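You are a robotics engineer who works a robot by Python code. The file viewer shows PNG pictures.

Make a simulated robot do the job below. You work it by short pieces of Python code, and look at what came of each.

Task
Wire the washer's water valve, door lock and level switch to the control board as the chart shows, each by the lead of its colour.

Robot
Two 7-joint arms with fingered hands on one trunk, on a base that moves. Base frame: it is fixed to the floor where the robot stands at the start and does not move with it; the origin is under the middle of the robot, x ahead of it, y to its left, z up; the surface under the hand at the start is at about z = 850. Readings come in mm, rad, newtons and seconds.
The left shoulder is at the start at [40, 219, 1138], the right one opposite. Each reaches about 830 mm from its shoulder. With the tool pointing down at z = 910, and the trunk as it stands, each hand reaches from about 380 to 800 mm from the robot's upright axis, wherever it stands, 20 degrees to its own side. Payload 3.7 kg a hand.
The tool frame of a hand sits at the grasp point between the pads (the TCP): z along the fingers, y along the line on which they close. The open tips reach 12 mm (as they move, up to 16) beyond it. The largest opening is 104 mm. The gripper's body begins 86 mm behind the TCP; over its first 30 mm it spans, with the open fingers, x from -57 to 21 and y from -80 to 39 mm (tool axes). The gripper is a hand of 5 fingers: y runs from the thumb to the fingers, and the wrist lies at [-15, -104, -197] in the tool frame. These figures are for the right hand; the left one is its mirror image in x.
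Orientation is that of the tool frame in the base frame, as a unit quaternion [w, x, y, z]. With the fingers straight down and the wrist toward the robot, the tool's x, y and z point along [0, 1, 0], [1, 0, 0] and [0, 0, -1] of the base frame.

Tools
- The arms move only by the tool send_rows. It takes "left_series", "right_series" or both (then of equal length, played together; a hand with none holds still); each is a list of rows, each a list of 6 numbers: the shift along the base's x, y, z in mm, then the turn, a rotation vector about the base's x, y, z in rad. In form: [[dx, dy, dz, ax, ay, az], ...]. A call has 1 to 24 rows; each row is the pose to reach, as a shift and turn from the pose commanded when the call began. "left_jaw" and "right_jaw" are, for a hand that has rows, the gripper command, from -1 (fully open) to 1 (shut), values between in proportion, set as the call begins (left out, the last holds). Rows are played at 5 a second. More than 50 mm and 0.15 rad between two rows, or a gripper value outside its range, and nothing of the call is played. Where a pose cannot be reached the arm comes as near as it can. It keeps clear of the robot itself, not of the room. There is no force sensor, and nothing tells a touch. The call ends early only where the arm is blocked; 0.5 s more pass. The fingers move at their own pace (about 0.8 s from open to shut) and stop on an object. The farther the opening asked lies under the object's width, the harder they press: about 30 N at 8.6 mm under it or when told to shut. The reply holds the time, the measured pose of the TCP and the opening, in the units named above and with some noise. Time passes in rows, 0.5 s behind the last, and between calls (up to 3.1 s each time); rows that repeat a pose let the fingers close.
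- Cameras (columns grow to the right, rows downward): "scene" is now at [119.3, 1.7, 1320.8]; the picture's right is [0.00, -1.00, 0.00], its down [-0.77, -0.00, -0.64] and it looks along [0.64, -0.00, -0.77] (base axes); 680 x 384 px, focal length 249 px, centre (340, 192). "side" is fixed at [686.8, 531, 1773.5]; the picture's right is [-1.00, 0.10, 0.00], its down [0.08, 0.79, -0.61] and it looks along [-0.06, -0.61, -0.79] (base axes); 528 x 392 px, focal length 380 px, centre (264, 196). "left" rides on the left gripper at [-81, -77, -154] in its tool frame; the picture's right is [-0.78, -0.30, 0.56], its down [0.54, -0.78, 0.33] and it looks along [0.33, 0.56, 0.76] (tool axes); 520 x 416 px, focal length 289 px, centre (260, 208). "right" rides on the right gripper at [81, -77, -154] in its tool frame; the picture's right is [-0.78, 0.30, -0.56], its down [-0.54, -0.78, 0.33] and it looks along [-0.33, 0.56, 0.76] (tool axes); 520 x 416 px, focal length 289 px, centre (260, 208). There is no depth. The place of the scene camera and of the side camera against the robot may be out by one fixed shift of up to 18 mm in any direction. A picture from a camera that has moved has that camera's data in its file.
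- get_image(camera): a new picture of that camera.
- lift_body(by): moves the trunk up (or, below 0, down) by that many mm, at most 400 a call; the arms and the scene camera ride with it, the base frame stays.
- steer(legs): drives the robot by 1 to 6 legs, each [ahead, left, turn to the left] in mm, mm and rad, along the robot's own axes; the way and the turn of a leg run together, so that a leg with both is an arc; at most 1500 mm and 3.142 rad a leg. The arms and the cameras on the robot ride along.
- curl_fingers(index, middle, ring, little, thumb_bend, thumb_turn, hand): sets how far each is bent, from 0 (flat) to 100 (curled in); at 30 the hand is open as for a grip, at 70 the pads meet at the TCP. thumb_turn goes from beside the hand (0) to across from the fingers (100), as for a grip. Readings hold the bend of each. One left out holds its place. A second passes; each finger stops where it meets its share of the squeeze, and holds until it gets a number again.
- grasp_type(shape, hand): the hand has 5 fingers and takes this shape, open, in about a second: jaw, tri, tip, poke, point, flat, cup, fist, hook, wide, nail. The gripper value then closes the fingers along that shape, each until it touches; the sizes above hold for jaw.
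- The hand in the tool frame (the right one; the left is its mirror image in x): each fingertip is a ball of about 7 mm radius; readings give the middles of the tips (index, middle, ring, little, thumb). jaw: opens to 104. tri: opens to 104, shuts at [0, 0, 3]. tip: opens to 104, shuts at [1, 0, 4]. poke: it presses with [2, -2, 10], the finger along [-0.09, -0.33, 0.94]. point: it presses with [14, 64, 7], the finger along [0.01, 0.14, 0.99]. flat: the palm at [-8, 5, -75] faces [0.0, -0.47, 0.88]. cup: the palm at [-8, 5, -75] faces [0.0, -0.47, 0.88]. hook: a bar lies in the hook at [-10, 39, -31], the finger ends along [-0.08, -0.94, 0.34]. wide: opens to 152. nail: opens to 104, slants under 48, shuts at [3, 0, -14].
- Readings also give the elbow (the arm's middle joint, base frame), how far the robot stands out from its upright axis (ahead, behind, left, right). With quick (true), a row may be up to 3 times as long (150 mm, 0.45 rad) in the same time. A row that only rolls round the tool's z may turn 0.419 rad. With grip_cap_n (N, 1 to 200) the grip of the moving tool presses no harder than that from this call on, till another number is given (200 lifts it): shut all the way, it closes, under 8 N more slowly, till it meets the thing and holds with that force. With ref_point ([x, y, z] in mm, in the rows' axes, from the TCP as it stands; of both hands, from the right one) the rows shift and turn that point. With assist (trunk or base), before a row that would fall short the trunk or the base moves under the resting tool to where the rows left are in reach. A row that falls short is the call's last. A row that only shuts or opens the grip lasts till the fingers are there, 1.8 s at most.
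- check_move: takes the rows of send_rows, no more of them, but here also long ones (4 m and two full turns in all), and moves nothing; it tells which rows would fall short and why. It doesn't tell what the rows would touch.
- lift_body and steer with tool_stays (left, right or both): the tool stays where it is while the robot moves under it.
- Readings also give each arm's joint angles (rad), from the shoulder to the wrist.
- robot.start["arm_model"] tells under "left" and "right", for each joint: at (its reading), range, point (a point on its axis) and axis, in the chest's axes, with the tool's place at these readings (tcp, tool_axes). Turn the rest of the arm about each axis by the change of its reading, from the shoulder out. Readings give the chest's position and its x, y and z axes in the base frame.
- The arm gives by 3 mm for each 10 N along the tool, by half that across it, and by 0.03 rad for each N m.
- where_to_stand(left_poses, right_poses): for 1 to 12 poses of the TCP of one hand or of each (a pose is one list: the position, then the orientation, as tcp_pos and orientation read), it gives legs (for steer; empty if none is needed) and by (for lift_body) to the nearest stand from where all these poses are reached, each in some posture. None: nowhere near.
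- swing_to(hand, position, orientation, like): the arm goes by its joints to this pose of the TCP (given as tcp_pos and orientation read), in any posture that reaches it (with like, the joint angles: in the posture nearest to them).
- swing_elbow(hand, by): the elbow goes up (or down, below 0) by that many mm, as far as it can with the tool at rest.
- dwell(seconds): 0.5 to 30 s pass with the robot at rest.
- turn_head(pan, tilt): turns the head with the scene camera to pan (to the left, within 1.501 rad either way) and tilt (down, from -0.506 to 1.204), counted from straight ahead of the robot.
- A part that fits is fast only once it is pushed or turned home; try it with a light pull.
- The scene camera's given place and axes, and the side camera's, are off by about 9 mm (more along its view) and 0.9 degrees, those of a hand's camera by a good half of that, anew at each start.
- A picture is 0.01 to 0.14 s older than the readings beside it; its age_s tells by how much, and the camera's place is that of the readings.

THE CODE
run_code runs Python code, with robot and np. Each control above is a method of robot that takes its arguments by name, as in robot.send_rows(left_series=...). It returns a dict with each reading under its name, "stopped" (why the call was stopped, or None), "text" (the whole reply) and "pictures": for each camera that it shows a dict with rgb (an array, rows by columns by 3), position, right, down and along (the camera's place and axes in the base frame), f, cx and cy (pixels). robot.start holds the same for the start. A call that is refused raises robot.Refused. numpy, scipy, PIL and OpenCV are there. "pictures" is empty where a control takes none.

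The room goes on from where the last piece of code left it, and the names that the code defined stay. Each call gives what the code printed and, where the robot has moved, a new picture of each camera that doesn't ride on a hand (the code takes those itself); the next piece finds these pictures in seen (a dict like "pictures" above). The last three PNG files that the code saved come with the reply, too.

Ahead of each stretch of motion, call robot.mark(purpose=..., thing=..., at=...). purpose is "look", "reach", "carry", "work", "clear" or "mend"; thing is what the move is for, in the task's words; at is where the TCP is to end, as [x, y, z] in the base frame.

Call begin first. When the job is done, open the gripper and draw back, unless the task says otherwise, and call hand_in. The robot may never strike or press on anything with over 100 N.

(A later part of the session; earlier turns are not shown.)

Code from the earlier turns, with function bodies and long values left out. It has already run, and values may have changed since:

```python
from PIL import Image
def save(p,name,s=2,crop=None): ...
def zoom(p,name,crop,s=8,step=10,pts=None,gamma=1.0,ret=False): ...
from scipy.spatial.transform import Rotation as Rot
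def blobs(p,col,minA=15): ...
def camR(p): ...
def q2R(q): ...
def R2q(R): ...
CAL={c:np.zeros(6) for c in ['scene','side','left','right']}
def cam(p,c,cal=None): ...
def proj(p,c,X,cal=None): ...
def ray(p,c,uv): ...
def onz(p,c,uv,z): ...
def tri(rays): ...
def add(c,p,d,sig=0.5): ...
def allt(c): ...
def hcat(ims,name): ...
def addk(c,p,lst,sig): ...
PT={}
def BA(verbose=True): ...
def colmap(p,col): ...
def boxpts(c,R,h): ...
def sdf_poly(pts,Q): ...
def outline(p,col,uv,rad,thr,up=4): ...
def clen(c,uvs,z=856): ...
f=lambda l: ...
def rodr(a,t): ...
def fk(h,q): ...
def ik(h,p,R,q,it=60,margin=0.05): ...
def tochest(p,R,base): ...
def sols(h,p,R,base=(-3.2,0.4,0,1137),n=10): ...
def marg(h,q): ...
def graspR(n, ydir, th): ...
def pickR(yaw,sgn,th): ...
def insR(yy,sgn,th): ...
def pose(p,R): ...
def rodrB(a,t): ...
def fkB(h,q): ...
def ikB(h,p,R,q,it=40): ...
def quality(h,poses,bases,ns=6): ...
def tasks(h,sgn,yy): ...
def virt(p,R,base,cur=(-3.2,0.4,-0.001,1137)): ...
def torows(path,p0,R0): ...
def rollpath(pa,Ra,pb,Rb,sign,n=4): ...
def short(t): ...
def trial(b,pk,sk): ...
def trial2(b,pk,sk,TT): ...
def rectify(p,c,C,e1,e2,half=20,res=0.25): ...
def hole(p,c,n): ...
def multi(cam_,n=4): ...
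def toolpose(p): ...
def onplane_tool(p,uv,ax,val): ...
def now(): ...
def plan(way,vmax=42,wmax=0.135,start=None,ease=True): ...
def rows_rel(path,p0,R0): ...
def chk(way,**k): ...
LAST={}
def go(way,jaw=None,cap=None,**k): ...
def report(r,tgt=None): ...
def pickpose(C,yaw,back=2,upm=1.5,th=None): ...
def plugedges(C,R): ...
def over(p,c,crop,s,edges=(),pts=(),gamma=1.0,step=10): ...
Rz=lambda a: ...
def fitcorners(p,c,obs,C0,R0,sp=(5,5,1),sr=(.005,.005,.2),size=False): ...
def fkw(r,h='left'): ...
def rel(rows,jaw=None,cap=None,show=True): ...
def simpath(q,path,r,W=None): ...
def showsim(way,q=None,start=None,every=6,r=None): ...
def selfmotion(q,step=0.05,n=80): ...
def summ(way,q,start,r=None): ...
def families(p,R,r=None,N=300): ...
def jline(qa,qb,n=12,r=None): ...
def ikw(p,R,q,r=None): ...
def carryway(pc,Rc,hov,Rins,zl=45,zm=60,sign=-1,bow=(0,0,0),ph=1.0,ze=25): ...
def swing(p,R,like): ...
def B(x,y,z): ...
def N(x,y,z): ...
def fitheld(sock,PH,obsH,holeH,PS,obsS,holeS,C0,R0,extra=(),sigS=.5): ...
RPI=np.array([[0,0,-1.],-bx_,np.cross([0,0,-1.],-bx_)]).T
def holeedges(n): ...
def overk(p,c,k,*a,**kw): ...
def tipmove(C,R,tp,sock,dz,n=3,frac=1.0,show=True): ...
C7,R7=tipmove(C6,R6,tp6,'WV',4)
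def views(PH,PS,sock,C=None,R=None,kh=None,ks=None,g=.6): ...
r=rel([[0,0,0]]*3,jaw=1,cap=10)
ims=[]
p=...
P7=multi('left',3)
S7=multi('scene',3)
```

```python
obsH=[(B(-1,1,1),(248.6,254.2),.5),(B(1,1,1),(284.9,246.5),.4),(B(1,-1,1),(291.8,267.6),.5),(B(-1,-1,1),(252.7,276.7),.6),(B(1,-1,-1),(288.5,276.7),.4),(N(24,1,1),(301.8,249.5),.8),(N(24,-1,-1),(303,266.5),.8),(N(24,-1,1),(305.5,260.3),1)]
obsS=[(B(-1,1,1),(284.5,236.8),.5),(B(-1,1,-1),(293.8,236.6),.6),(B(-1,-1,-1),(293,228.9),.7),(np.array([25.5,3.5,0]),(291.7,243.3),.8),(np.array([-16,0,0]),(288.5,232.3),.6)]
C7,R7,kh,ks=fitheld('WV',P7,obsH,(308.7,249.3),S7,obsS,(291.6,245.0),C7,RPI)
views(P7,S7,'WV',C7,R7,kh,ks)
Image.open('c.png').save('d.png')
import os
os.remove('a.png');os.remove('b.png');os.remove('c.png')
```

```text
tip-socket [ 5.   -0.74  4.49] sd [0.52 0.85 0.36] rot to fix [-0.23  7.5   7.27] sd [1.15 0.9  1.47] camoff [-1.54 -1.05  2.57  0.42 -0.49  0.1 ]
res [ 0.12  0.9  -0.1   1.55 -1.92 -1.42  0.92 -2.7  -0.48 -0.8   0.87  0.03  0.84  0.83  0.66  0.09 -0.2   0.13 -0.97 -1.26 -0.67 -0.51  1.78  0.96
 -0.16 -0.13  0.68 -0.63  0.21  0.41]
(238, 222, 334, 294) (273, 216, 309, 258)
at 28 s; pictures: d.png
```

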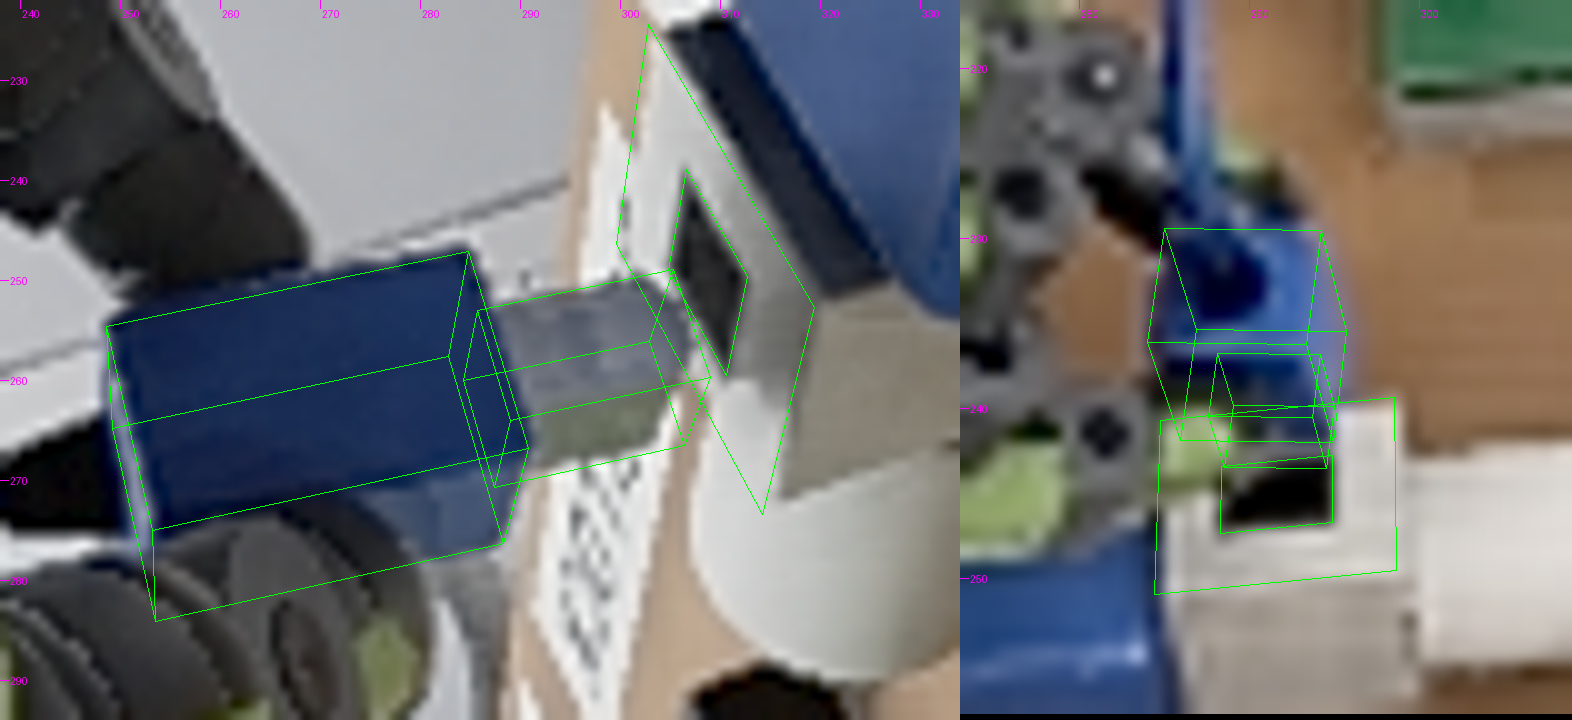

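```python
robot.mark(purpose='carry',thing='blue lead plug to the water valve',at=[342,25,935])
tp7=toolpose(P7)[0]+camR(P7)@(kh-CAL['left'])[:3]
C8,R8=tipmove(C7,R7,tp7,'WV',2.0,n=3)
P8=multi('left',3); S8=multi('scene',3)
views(P8,S8,'WV',C8,R8,kh,ks)
```

```text
tcp [340.39  26.4  935.52] | read [343.4, 25.9, 936.5] w 12.3 q [-0.885, 0.599, 1.192, 2.131, 2.29, -1.777, -2.416] elbow [201.6, 331.0, 974.8] tips [-1.1, 11.3, 3.4] [-0.3, -12.9, 2.7] chest [-59.9, -20.2, 1136.5] t 29.1
(238, 222, 334, 294) (273, 216, 309, 258)
at 29 s; pictures: scene, side, a.png, b.png, c.png
```

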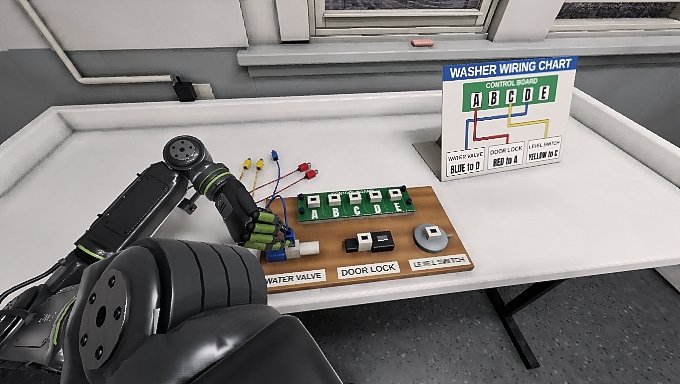

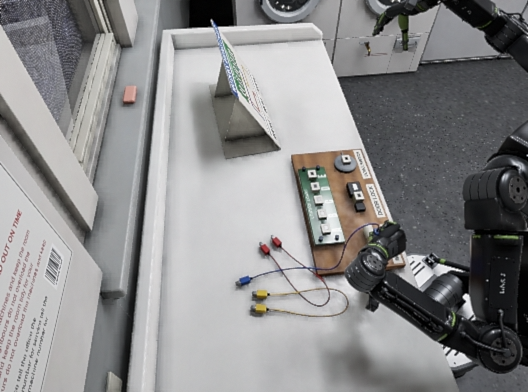

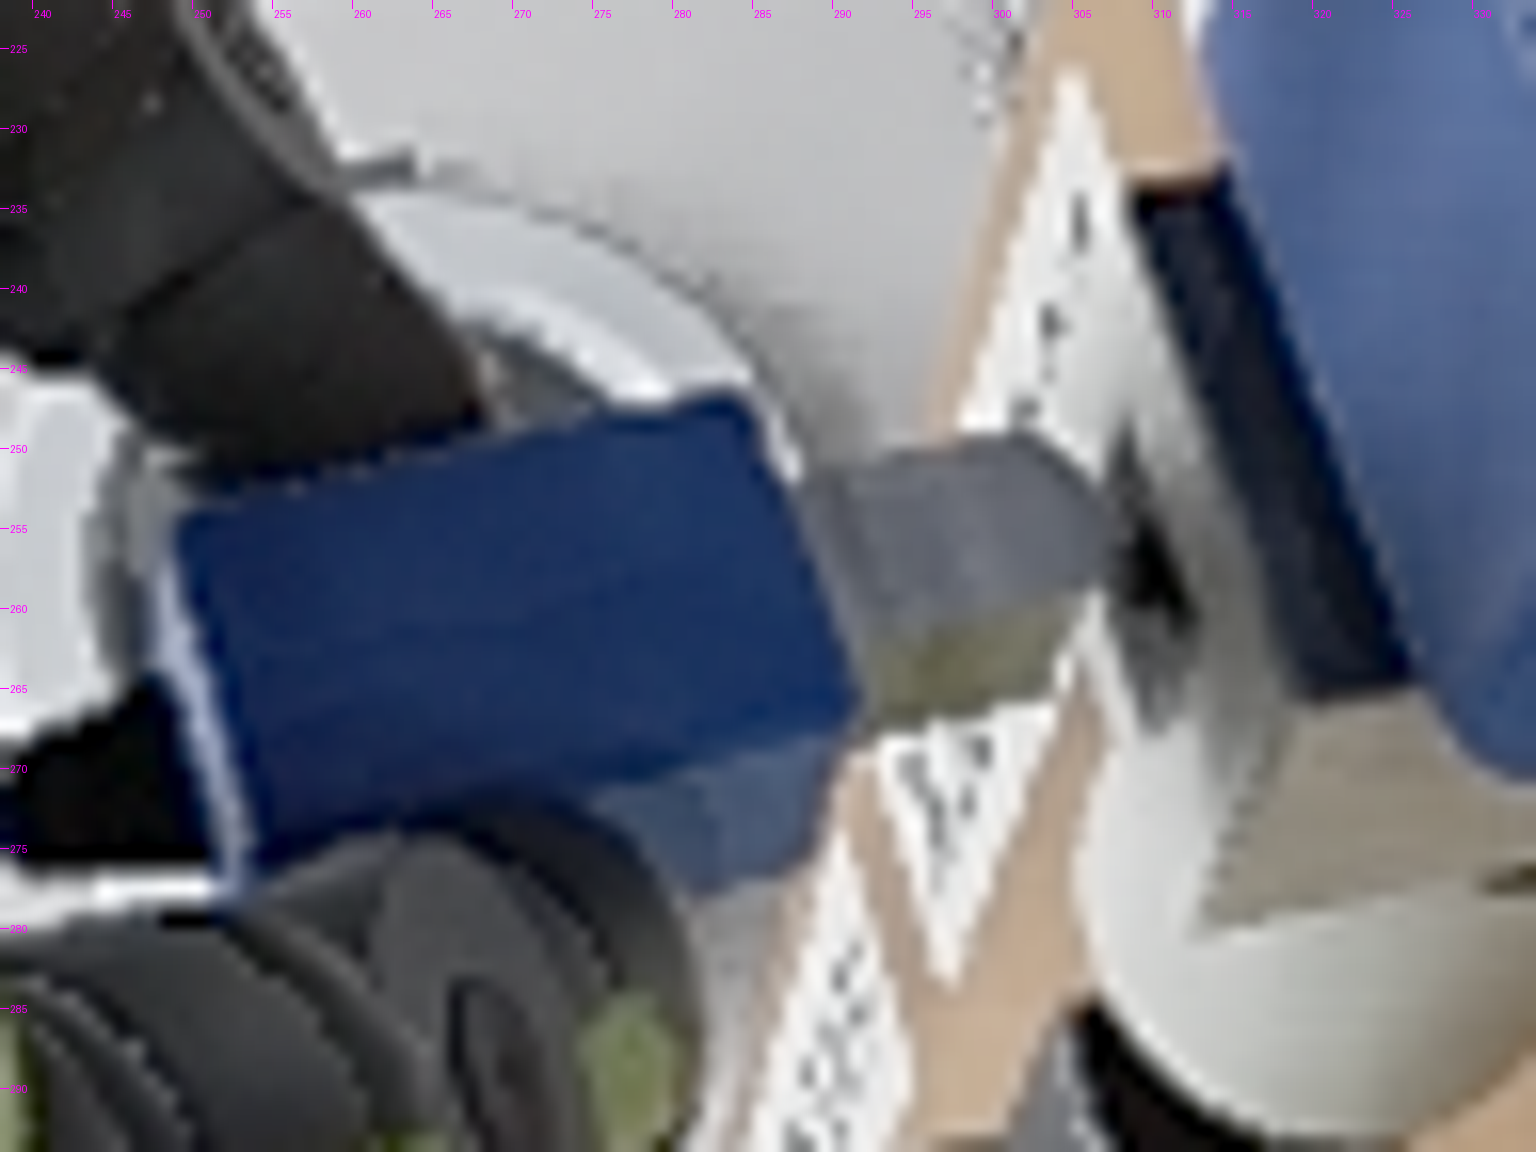

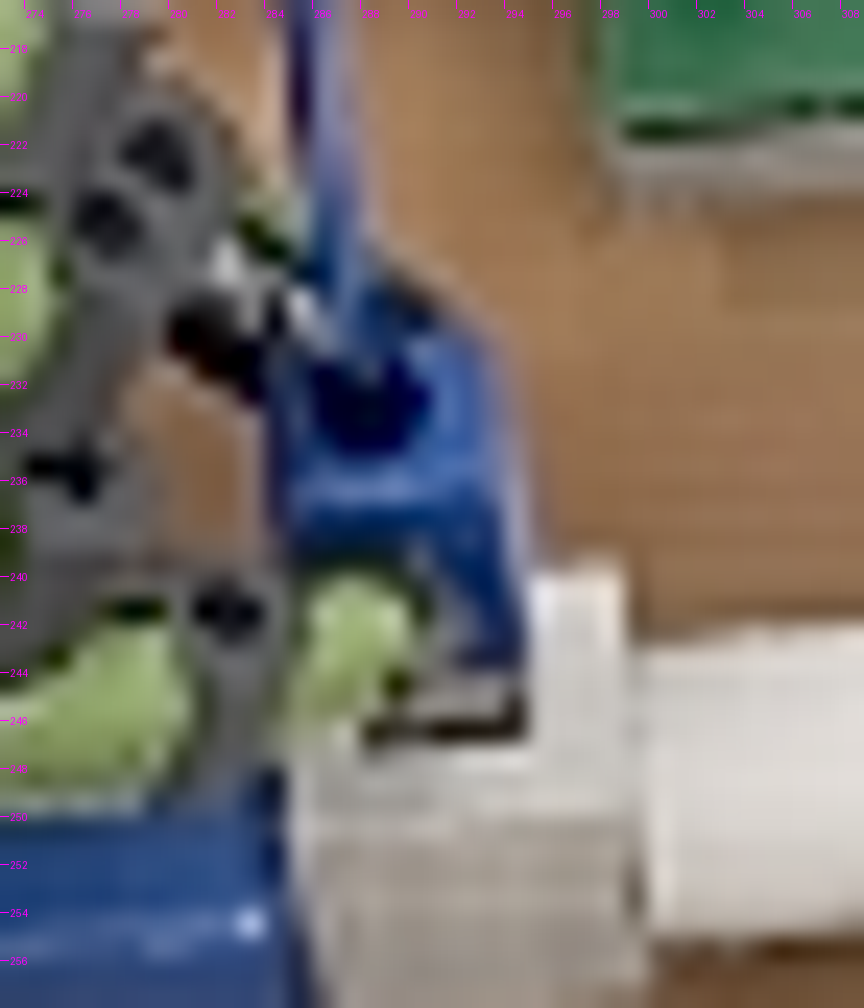

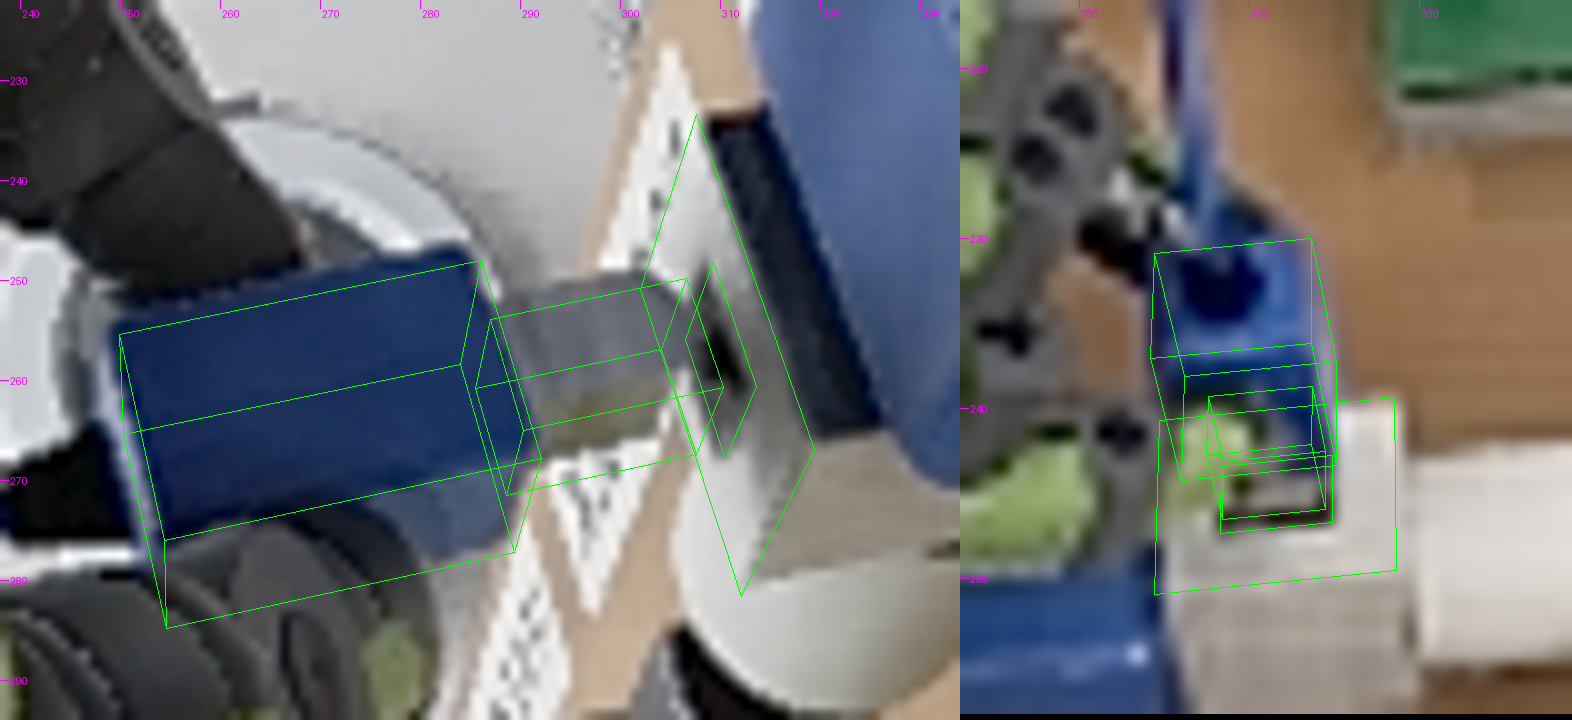

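```python
robot.mark(purpose='work',thing='blue lead plug into the water valve',at=[342,26,919])
r=rel([[1,0,-1],[1,0,-3.5],[1,0,-6],[1,0,-9],[1,0,-11]])
P9=multi('left',2); S9=multi('scene',2)
views(P9,S9,'WV')
```

```text
tcp [343.4   26.03 926.29] | read [344.0, 27.2, 927.5] w 12.7 q [-0.883, 0.595, 1.159, 2.11, 2.267, -1.772, -2.454] elbow [199.5, 333.4, 973.2] tips [-1.1, 11.3, 3.4] [-0.3, -12.9, 2.7] chest [-60.6, -20.3, 1138.8] t 30.3
(238, 222, 334, 294) (274, 217, 310, 259)
at 30 s; pictures: scene, side, a.png, b.png
```

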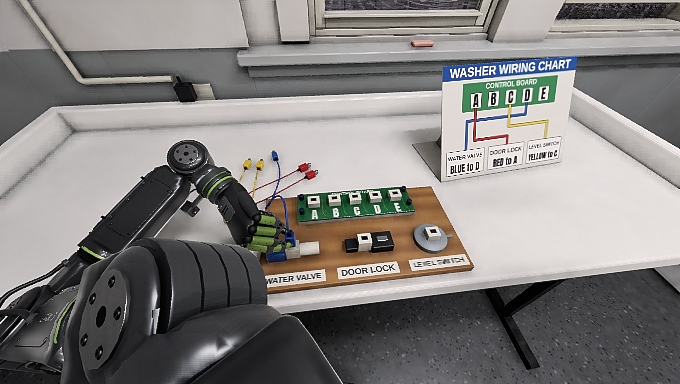

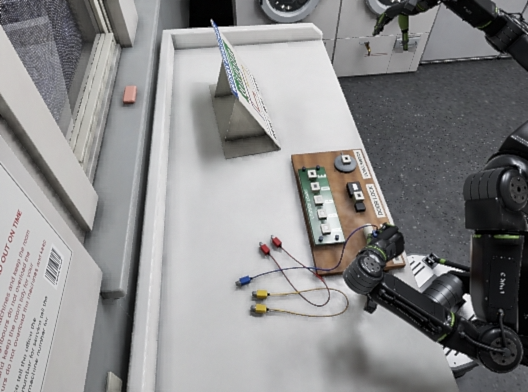

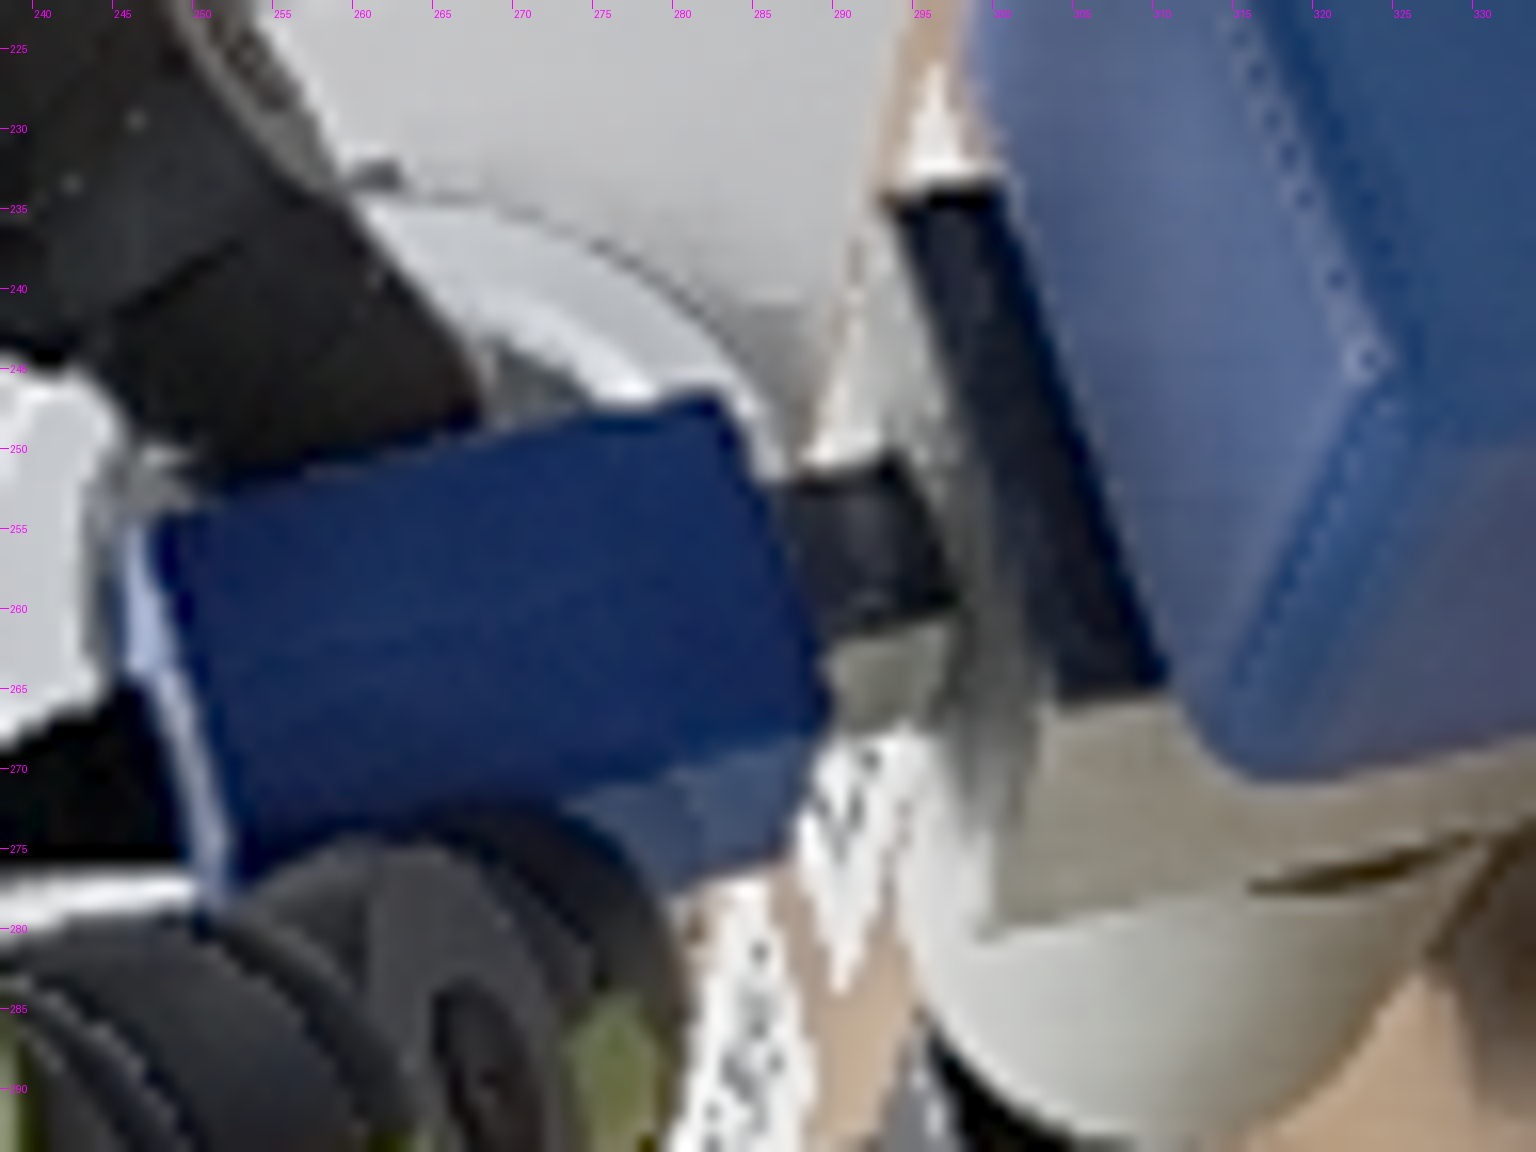

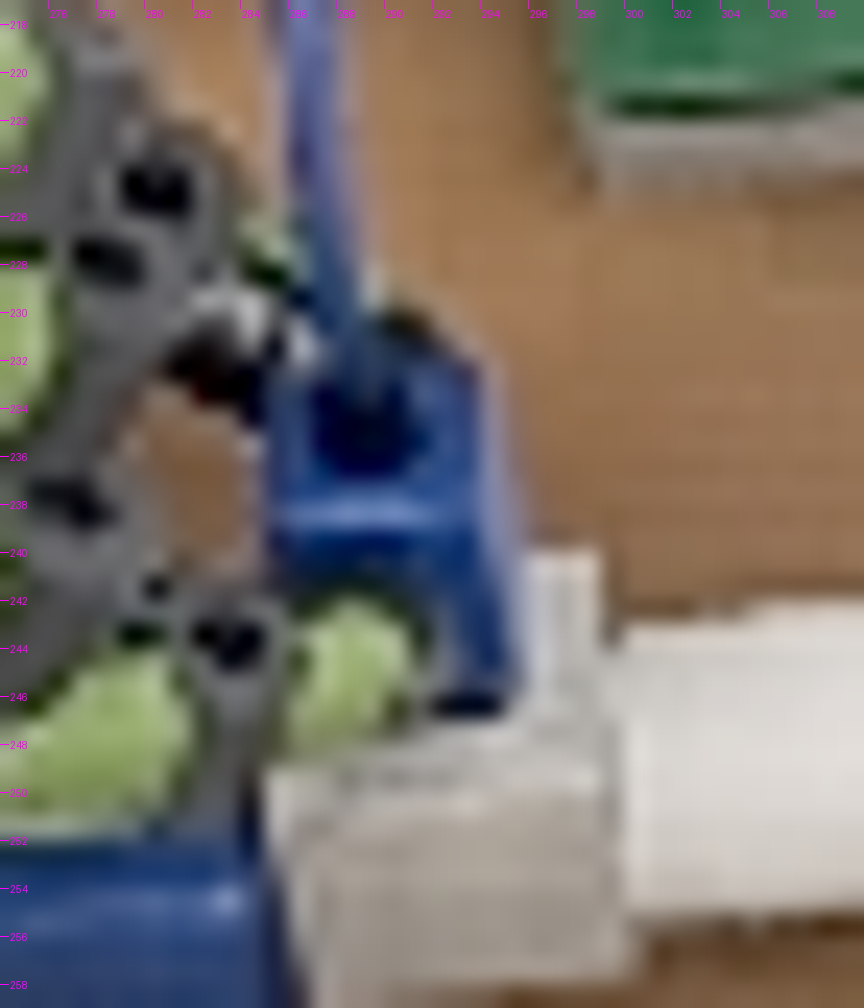

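```python
r=rel([[0,0,0],[0,0,-2],[0,0,-4.5],[0,0,-7],[0,0,-9],[0,0,-9]],jaw=1,cap=20)
P9=multi('left',2); S9=multi('scene',2)
views(P9,S9,'WV')
```

```text
tcp [341.83  25.8  919.56] | read [342.2, 26.0, 919.0] w 11.9 q [-0.878, 0.581, 1.138, 2.103, 2.248, -1.775, -2.475] elbow [196.8, 328.2, 966.9] tips [-1.1, 11.3, 3.4] [2.0, -11.8, 3.2] chest [-61.0, -20.2, 1138.8] t 31.8
(238, 222, 334, 294) (274, 216, 310, 258)
at 32 s; pictures: scene, side, a.png, b.png
```

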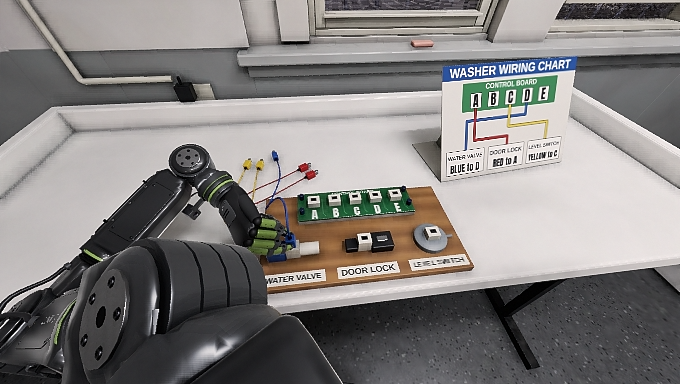

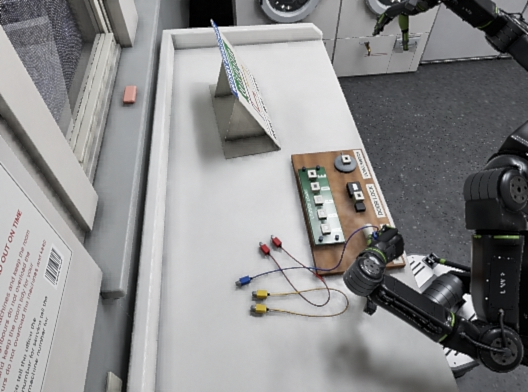

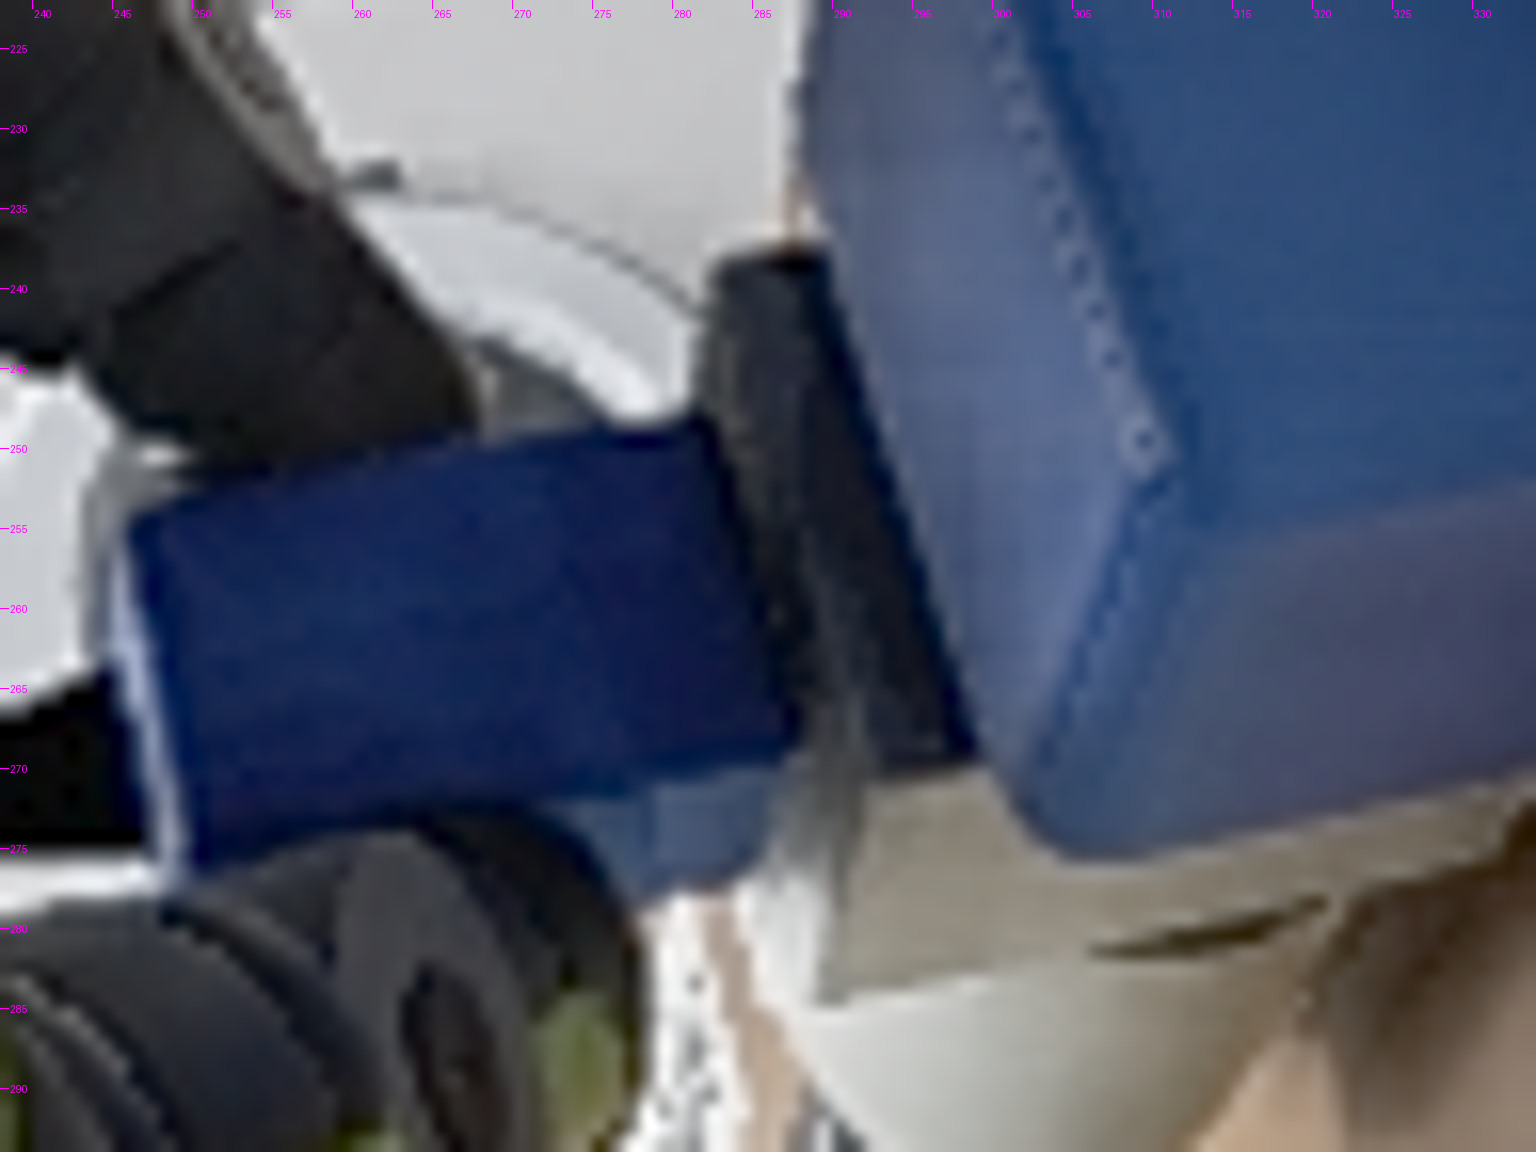

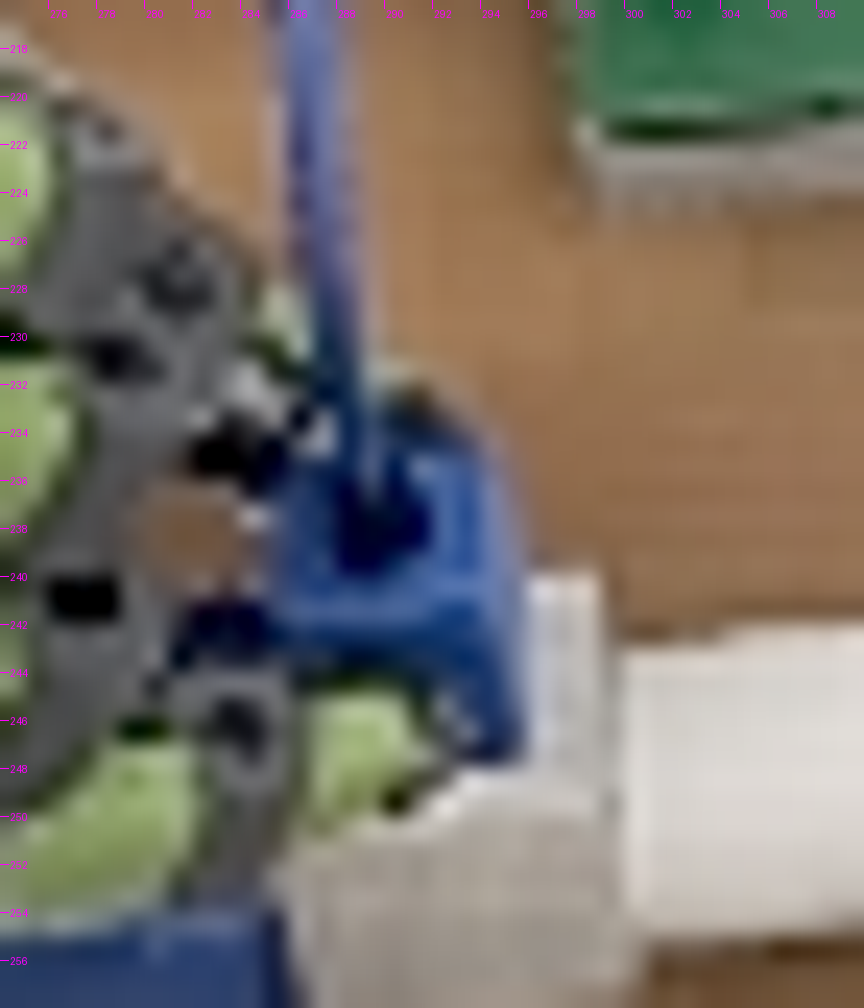

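```python
ch=(240,228,310,292)
ims=[over(P9,'left',ch,7,gamma=.5)]
r=rel([[0,0,-1.2],[0,0,-2.5]])
Pa=multi('left',2); ims.append(over(Pa,'left',ch,7,gamma=.5))
robot.mark(purpose='work',thing='light pull on the blue plug in the water valve',at=[342,26,922])
r=rel([[0,0,2.5],[0,0,5],[0,0,7]],jaw=1,cap=10)
Pb=multi('left',2); ims.append(over(Pb,'left',ch,7,gamma=.5)); hcat(ims,'a.png')
```

```text
tcp [342.4   27.07 917.4 ] | read [342.5, 26.5, 918.4] w 11.9 q [-0.874, 0.579, 1.134, 2.1, 2.244, -1.775, -2.482] elbow [197.6, 330.5, 970.7] tips [-1.1, 11.3, 3.4] [2.0, -11.8, 3.2] chest [-61.8, -20.0, 1138.6] t 32.5
tcp [341.47  25.72 920.33] | read [343.6, 26.5, 920.6] w 11.4 q [-0.876, 0.583, 1.143, 2.108, 2.248, -1.775, -2.466] elbow [199.4, 329.0, 968.3] tips [-0.9, 12.5, 4.4] [0.0, -12.9, 3.3] chest [-60.1, -19.6, 1138.2] t 33.6
at 34 s; pictures: scene, side, a.png
```

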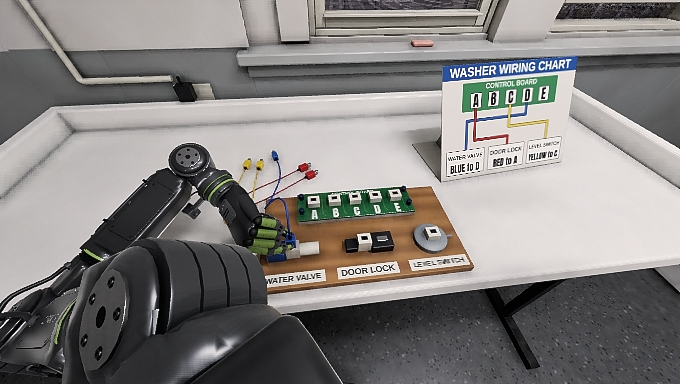

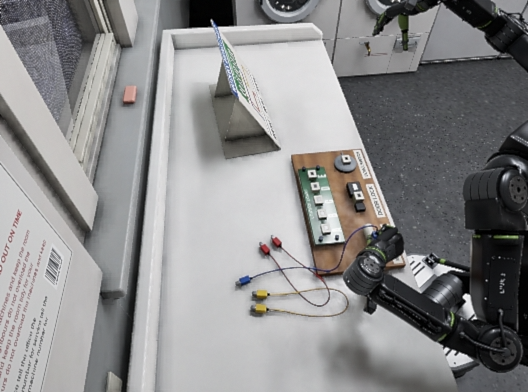

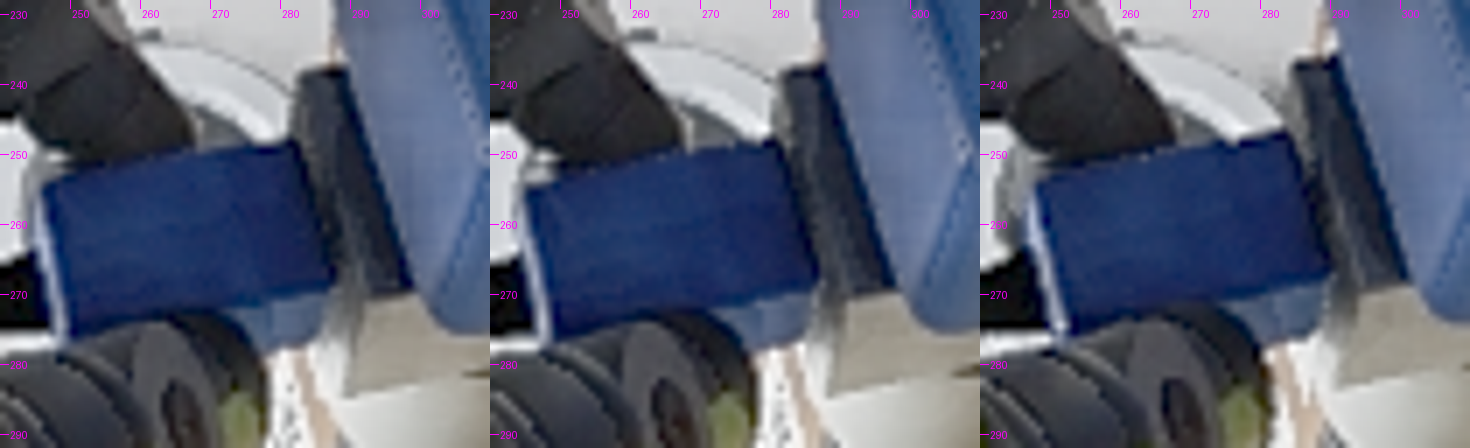

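```python
r=rel([[0,0,2],[0,0,3.5]])
Pc=multi('left',2); hcat([ims[-1],over(Pc,'left',ch,7,gamma=.5)],'a.png')
SS=multi('scene'); DD=multi('side')
print(blobs(SS,'b'),blobs(DD,'b'))
zoom(SS,'b.png',(235,140,325,190),16,5); zoom(DD,'c.png',(225,230,295,320),11,5)
```

```text
tcp [343.87  25.79 922.04] | read [344.8, 24.0, 922.7] w 13.1 q [-0.876, 0.586, 1.148, 2.114, 2.251, -1.775, -2.457] elbow [200.2, 331.0, 968.9] tips [-2.1, 11.8, 3.7] [-1.5, -13.7, 2.8] chest [-58.9, -20.1, 1138.6] t 34.4
[(np.float64(573.6), np.float64(63.2), 97), (np.float64(548.0), np.float64(59.0), 24), (np.float64(537.5), np.float64(60.5), 25), (np.float64(522.5), np.float64(61.0), 20), (np.float64(510.0), np.float64(62.0), 16), (np.float64(484.0), np.float64(64.0), 24), (np.float64(471.5), np.float64(65.0), 20), (np.float64(447.5), np.float64(73.0), 129), (np.float64(498.0), np.float64(71.5), 36), (np.float64(537.0), np.float64(70.5), 20), (np.float64(275.1), np.float64(156.4), 44), (np.float64(290.2), np.float64(238.9), 76), (np.float64(276.9), np.float64(257.9), 137)] [(np.float64(244.9), np.float64(280.5), 51)]
at 34 s; pictures: scene, side, a.png, b.png, c.png
```

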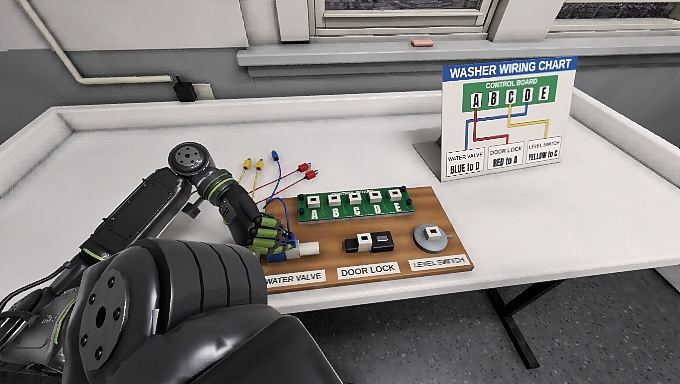

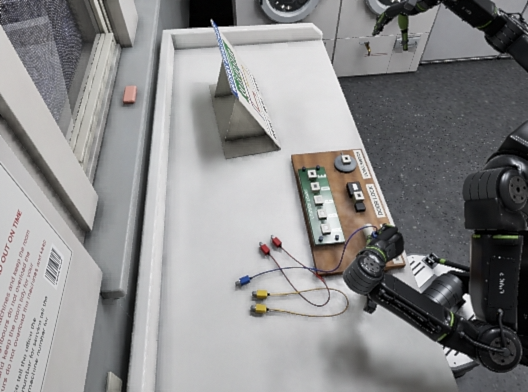

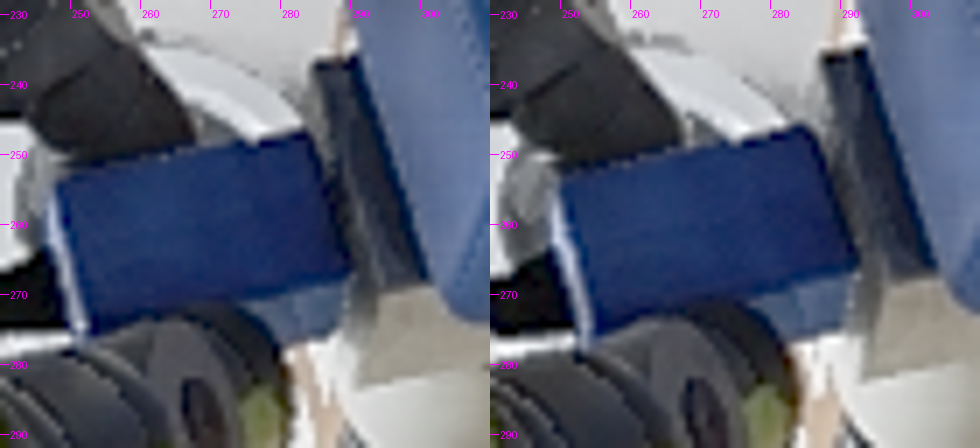

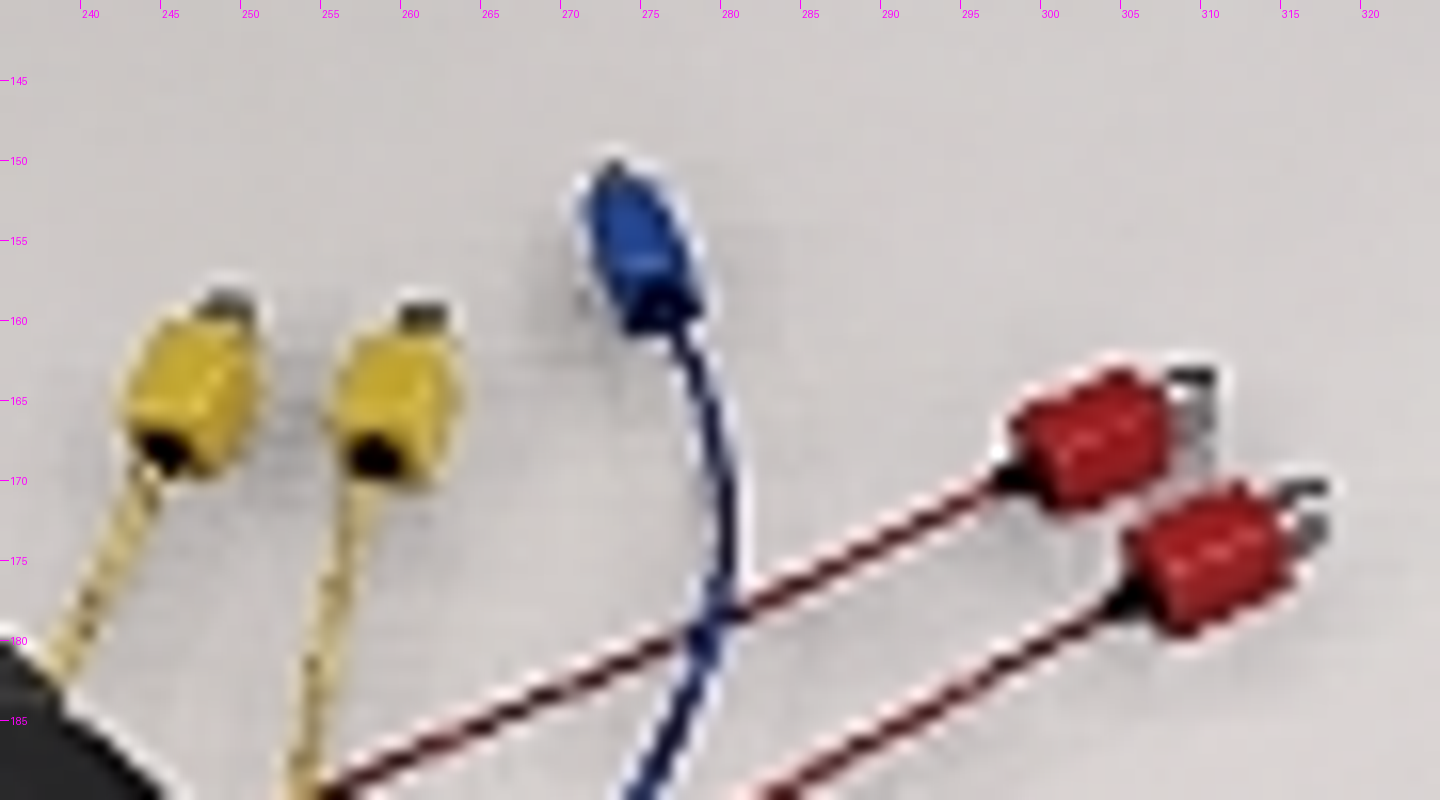

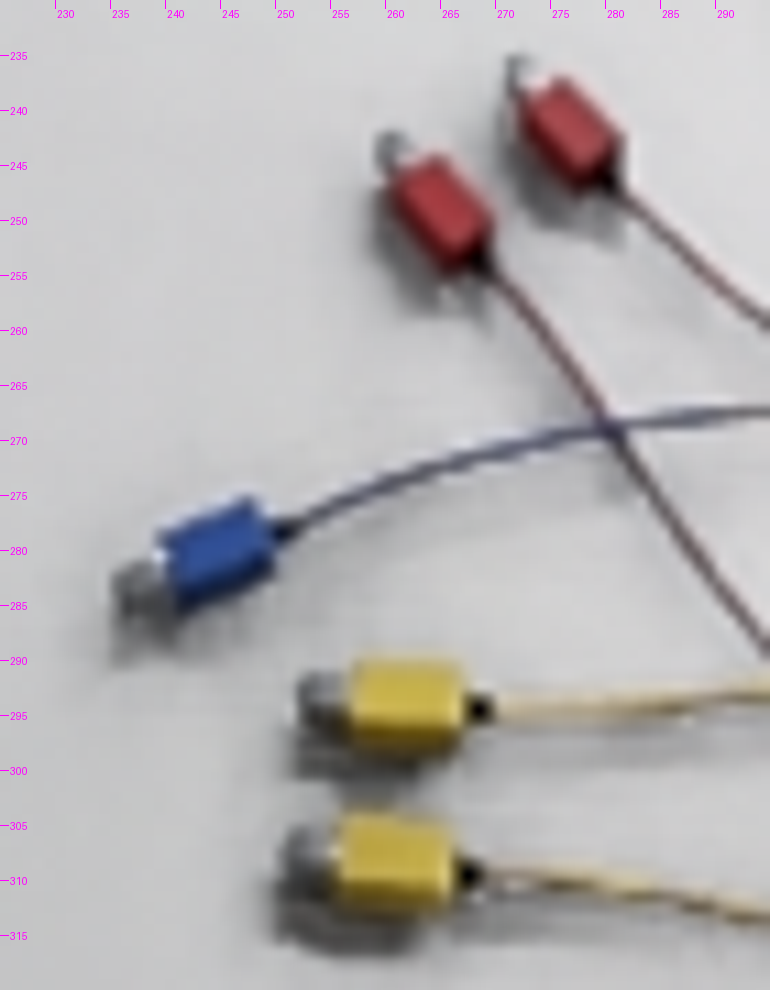

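```python
Cb=tri([ray(SS,'scene',(275.1,156)),ray(DD,'side',(244.9,280.3))]); print(Cb,onz(DD,'side',(244.9,280.3),861),onz(DD,'side',(261.9,294.3),861),PT['Y2'])
a=onz(DD,'side',(251,278.3),861); b=onz(DD,'side',(235.5,283.8),861); yb=np.arctan2(*(b-a)[[1,0]]); print(np.degrees(yb))
Cb=onz(DD,'side',(244.9,280.3),861)
Rx90=Rot.from_euler('x',np.pi/2).as_matrix()
hcat([over(DD,'side',(230,268,258,292),14,plugedges(Cb,Rz(yb))),over(DD,'side',(230,268,258,292),14,plugedges(Cb-[0,0,2],Rz(yb)@Rx90)),over(SS,'scene',(263,144,287,168),14,plugedges(Cb,Rz(yb))),over(SS,'scene',(263,144,287,168),14,plugedges(Cb-[0,0,2],Rz(yb)@Rx90))],'a.png')
pg,Rg=pickpose(Cb,yb,2,0.5)
for q,m,ps in families(pg+[0,0,40],Rg): print('   ',q,'%.2f'%m,ps[3].round(0))
```

```text
[694.82  86.38 861.7 ] [694.71  86.29 861.  ] [653.88 129.17 861.  ] [654.19 128.2  861.  ]
15.716289104216322
    [ 0.85  0.12  1.03  1.52  1.73  1.4  -1.41] 0.52 [ 323. -105.  942.]
    [ 0.79  0.17  0.95  1.52 -1.32 -1.49  1.75] 0.52 [326. -85. 928.]
    [ 1.73  0.09  2.05  1.52  0.33  0.56 -0.84] 0.49 [ 354. -167. 1180.]
    [-0.76  2.07  0.02  1.52 -1.78  1.45  0.2 ] 0.39 [ 442.  122. 1235.]
    [ 1.7   1.42 -2.01  1.52 -2.22  1.84  0.02] 0.17 [ 440.  184. 1139.]
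    [ 1.96  0.25  2.33  1.52  2.7  -0.58  2.86] 0.14 [ 379. -120. 1242.]
    [ 1.06  1.43 -1.28  1.52 -2.34  1.91 -0.04] 0.10 [ 436.  190. 1114.]
    [-0.76  2.13 -0.06  1.52  1.43 -1.38 -2.93] 0.07 [ 440.  106. 1247.]
at 34 s; pictures: a.png
```

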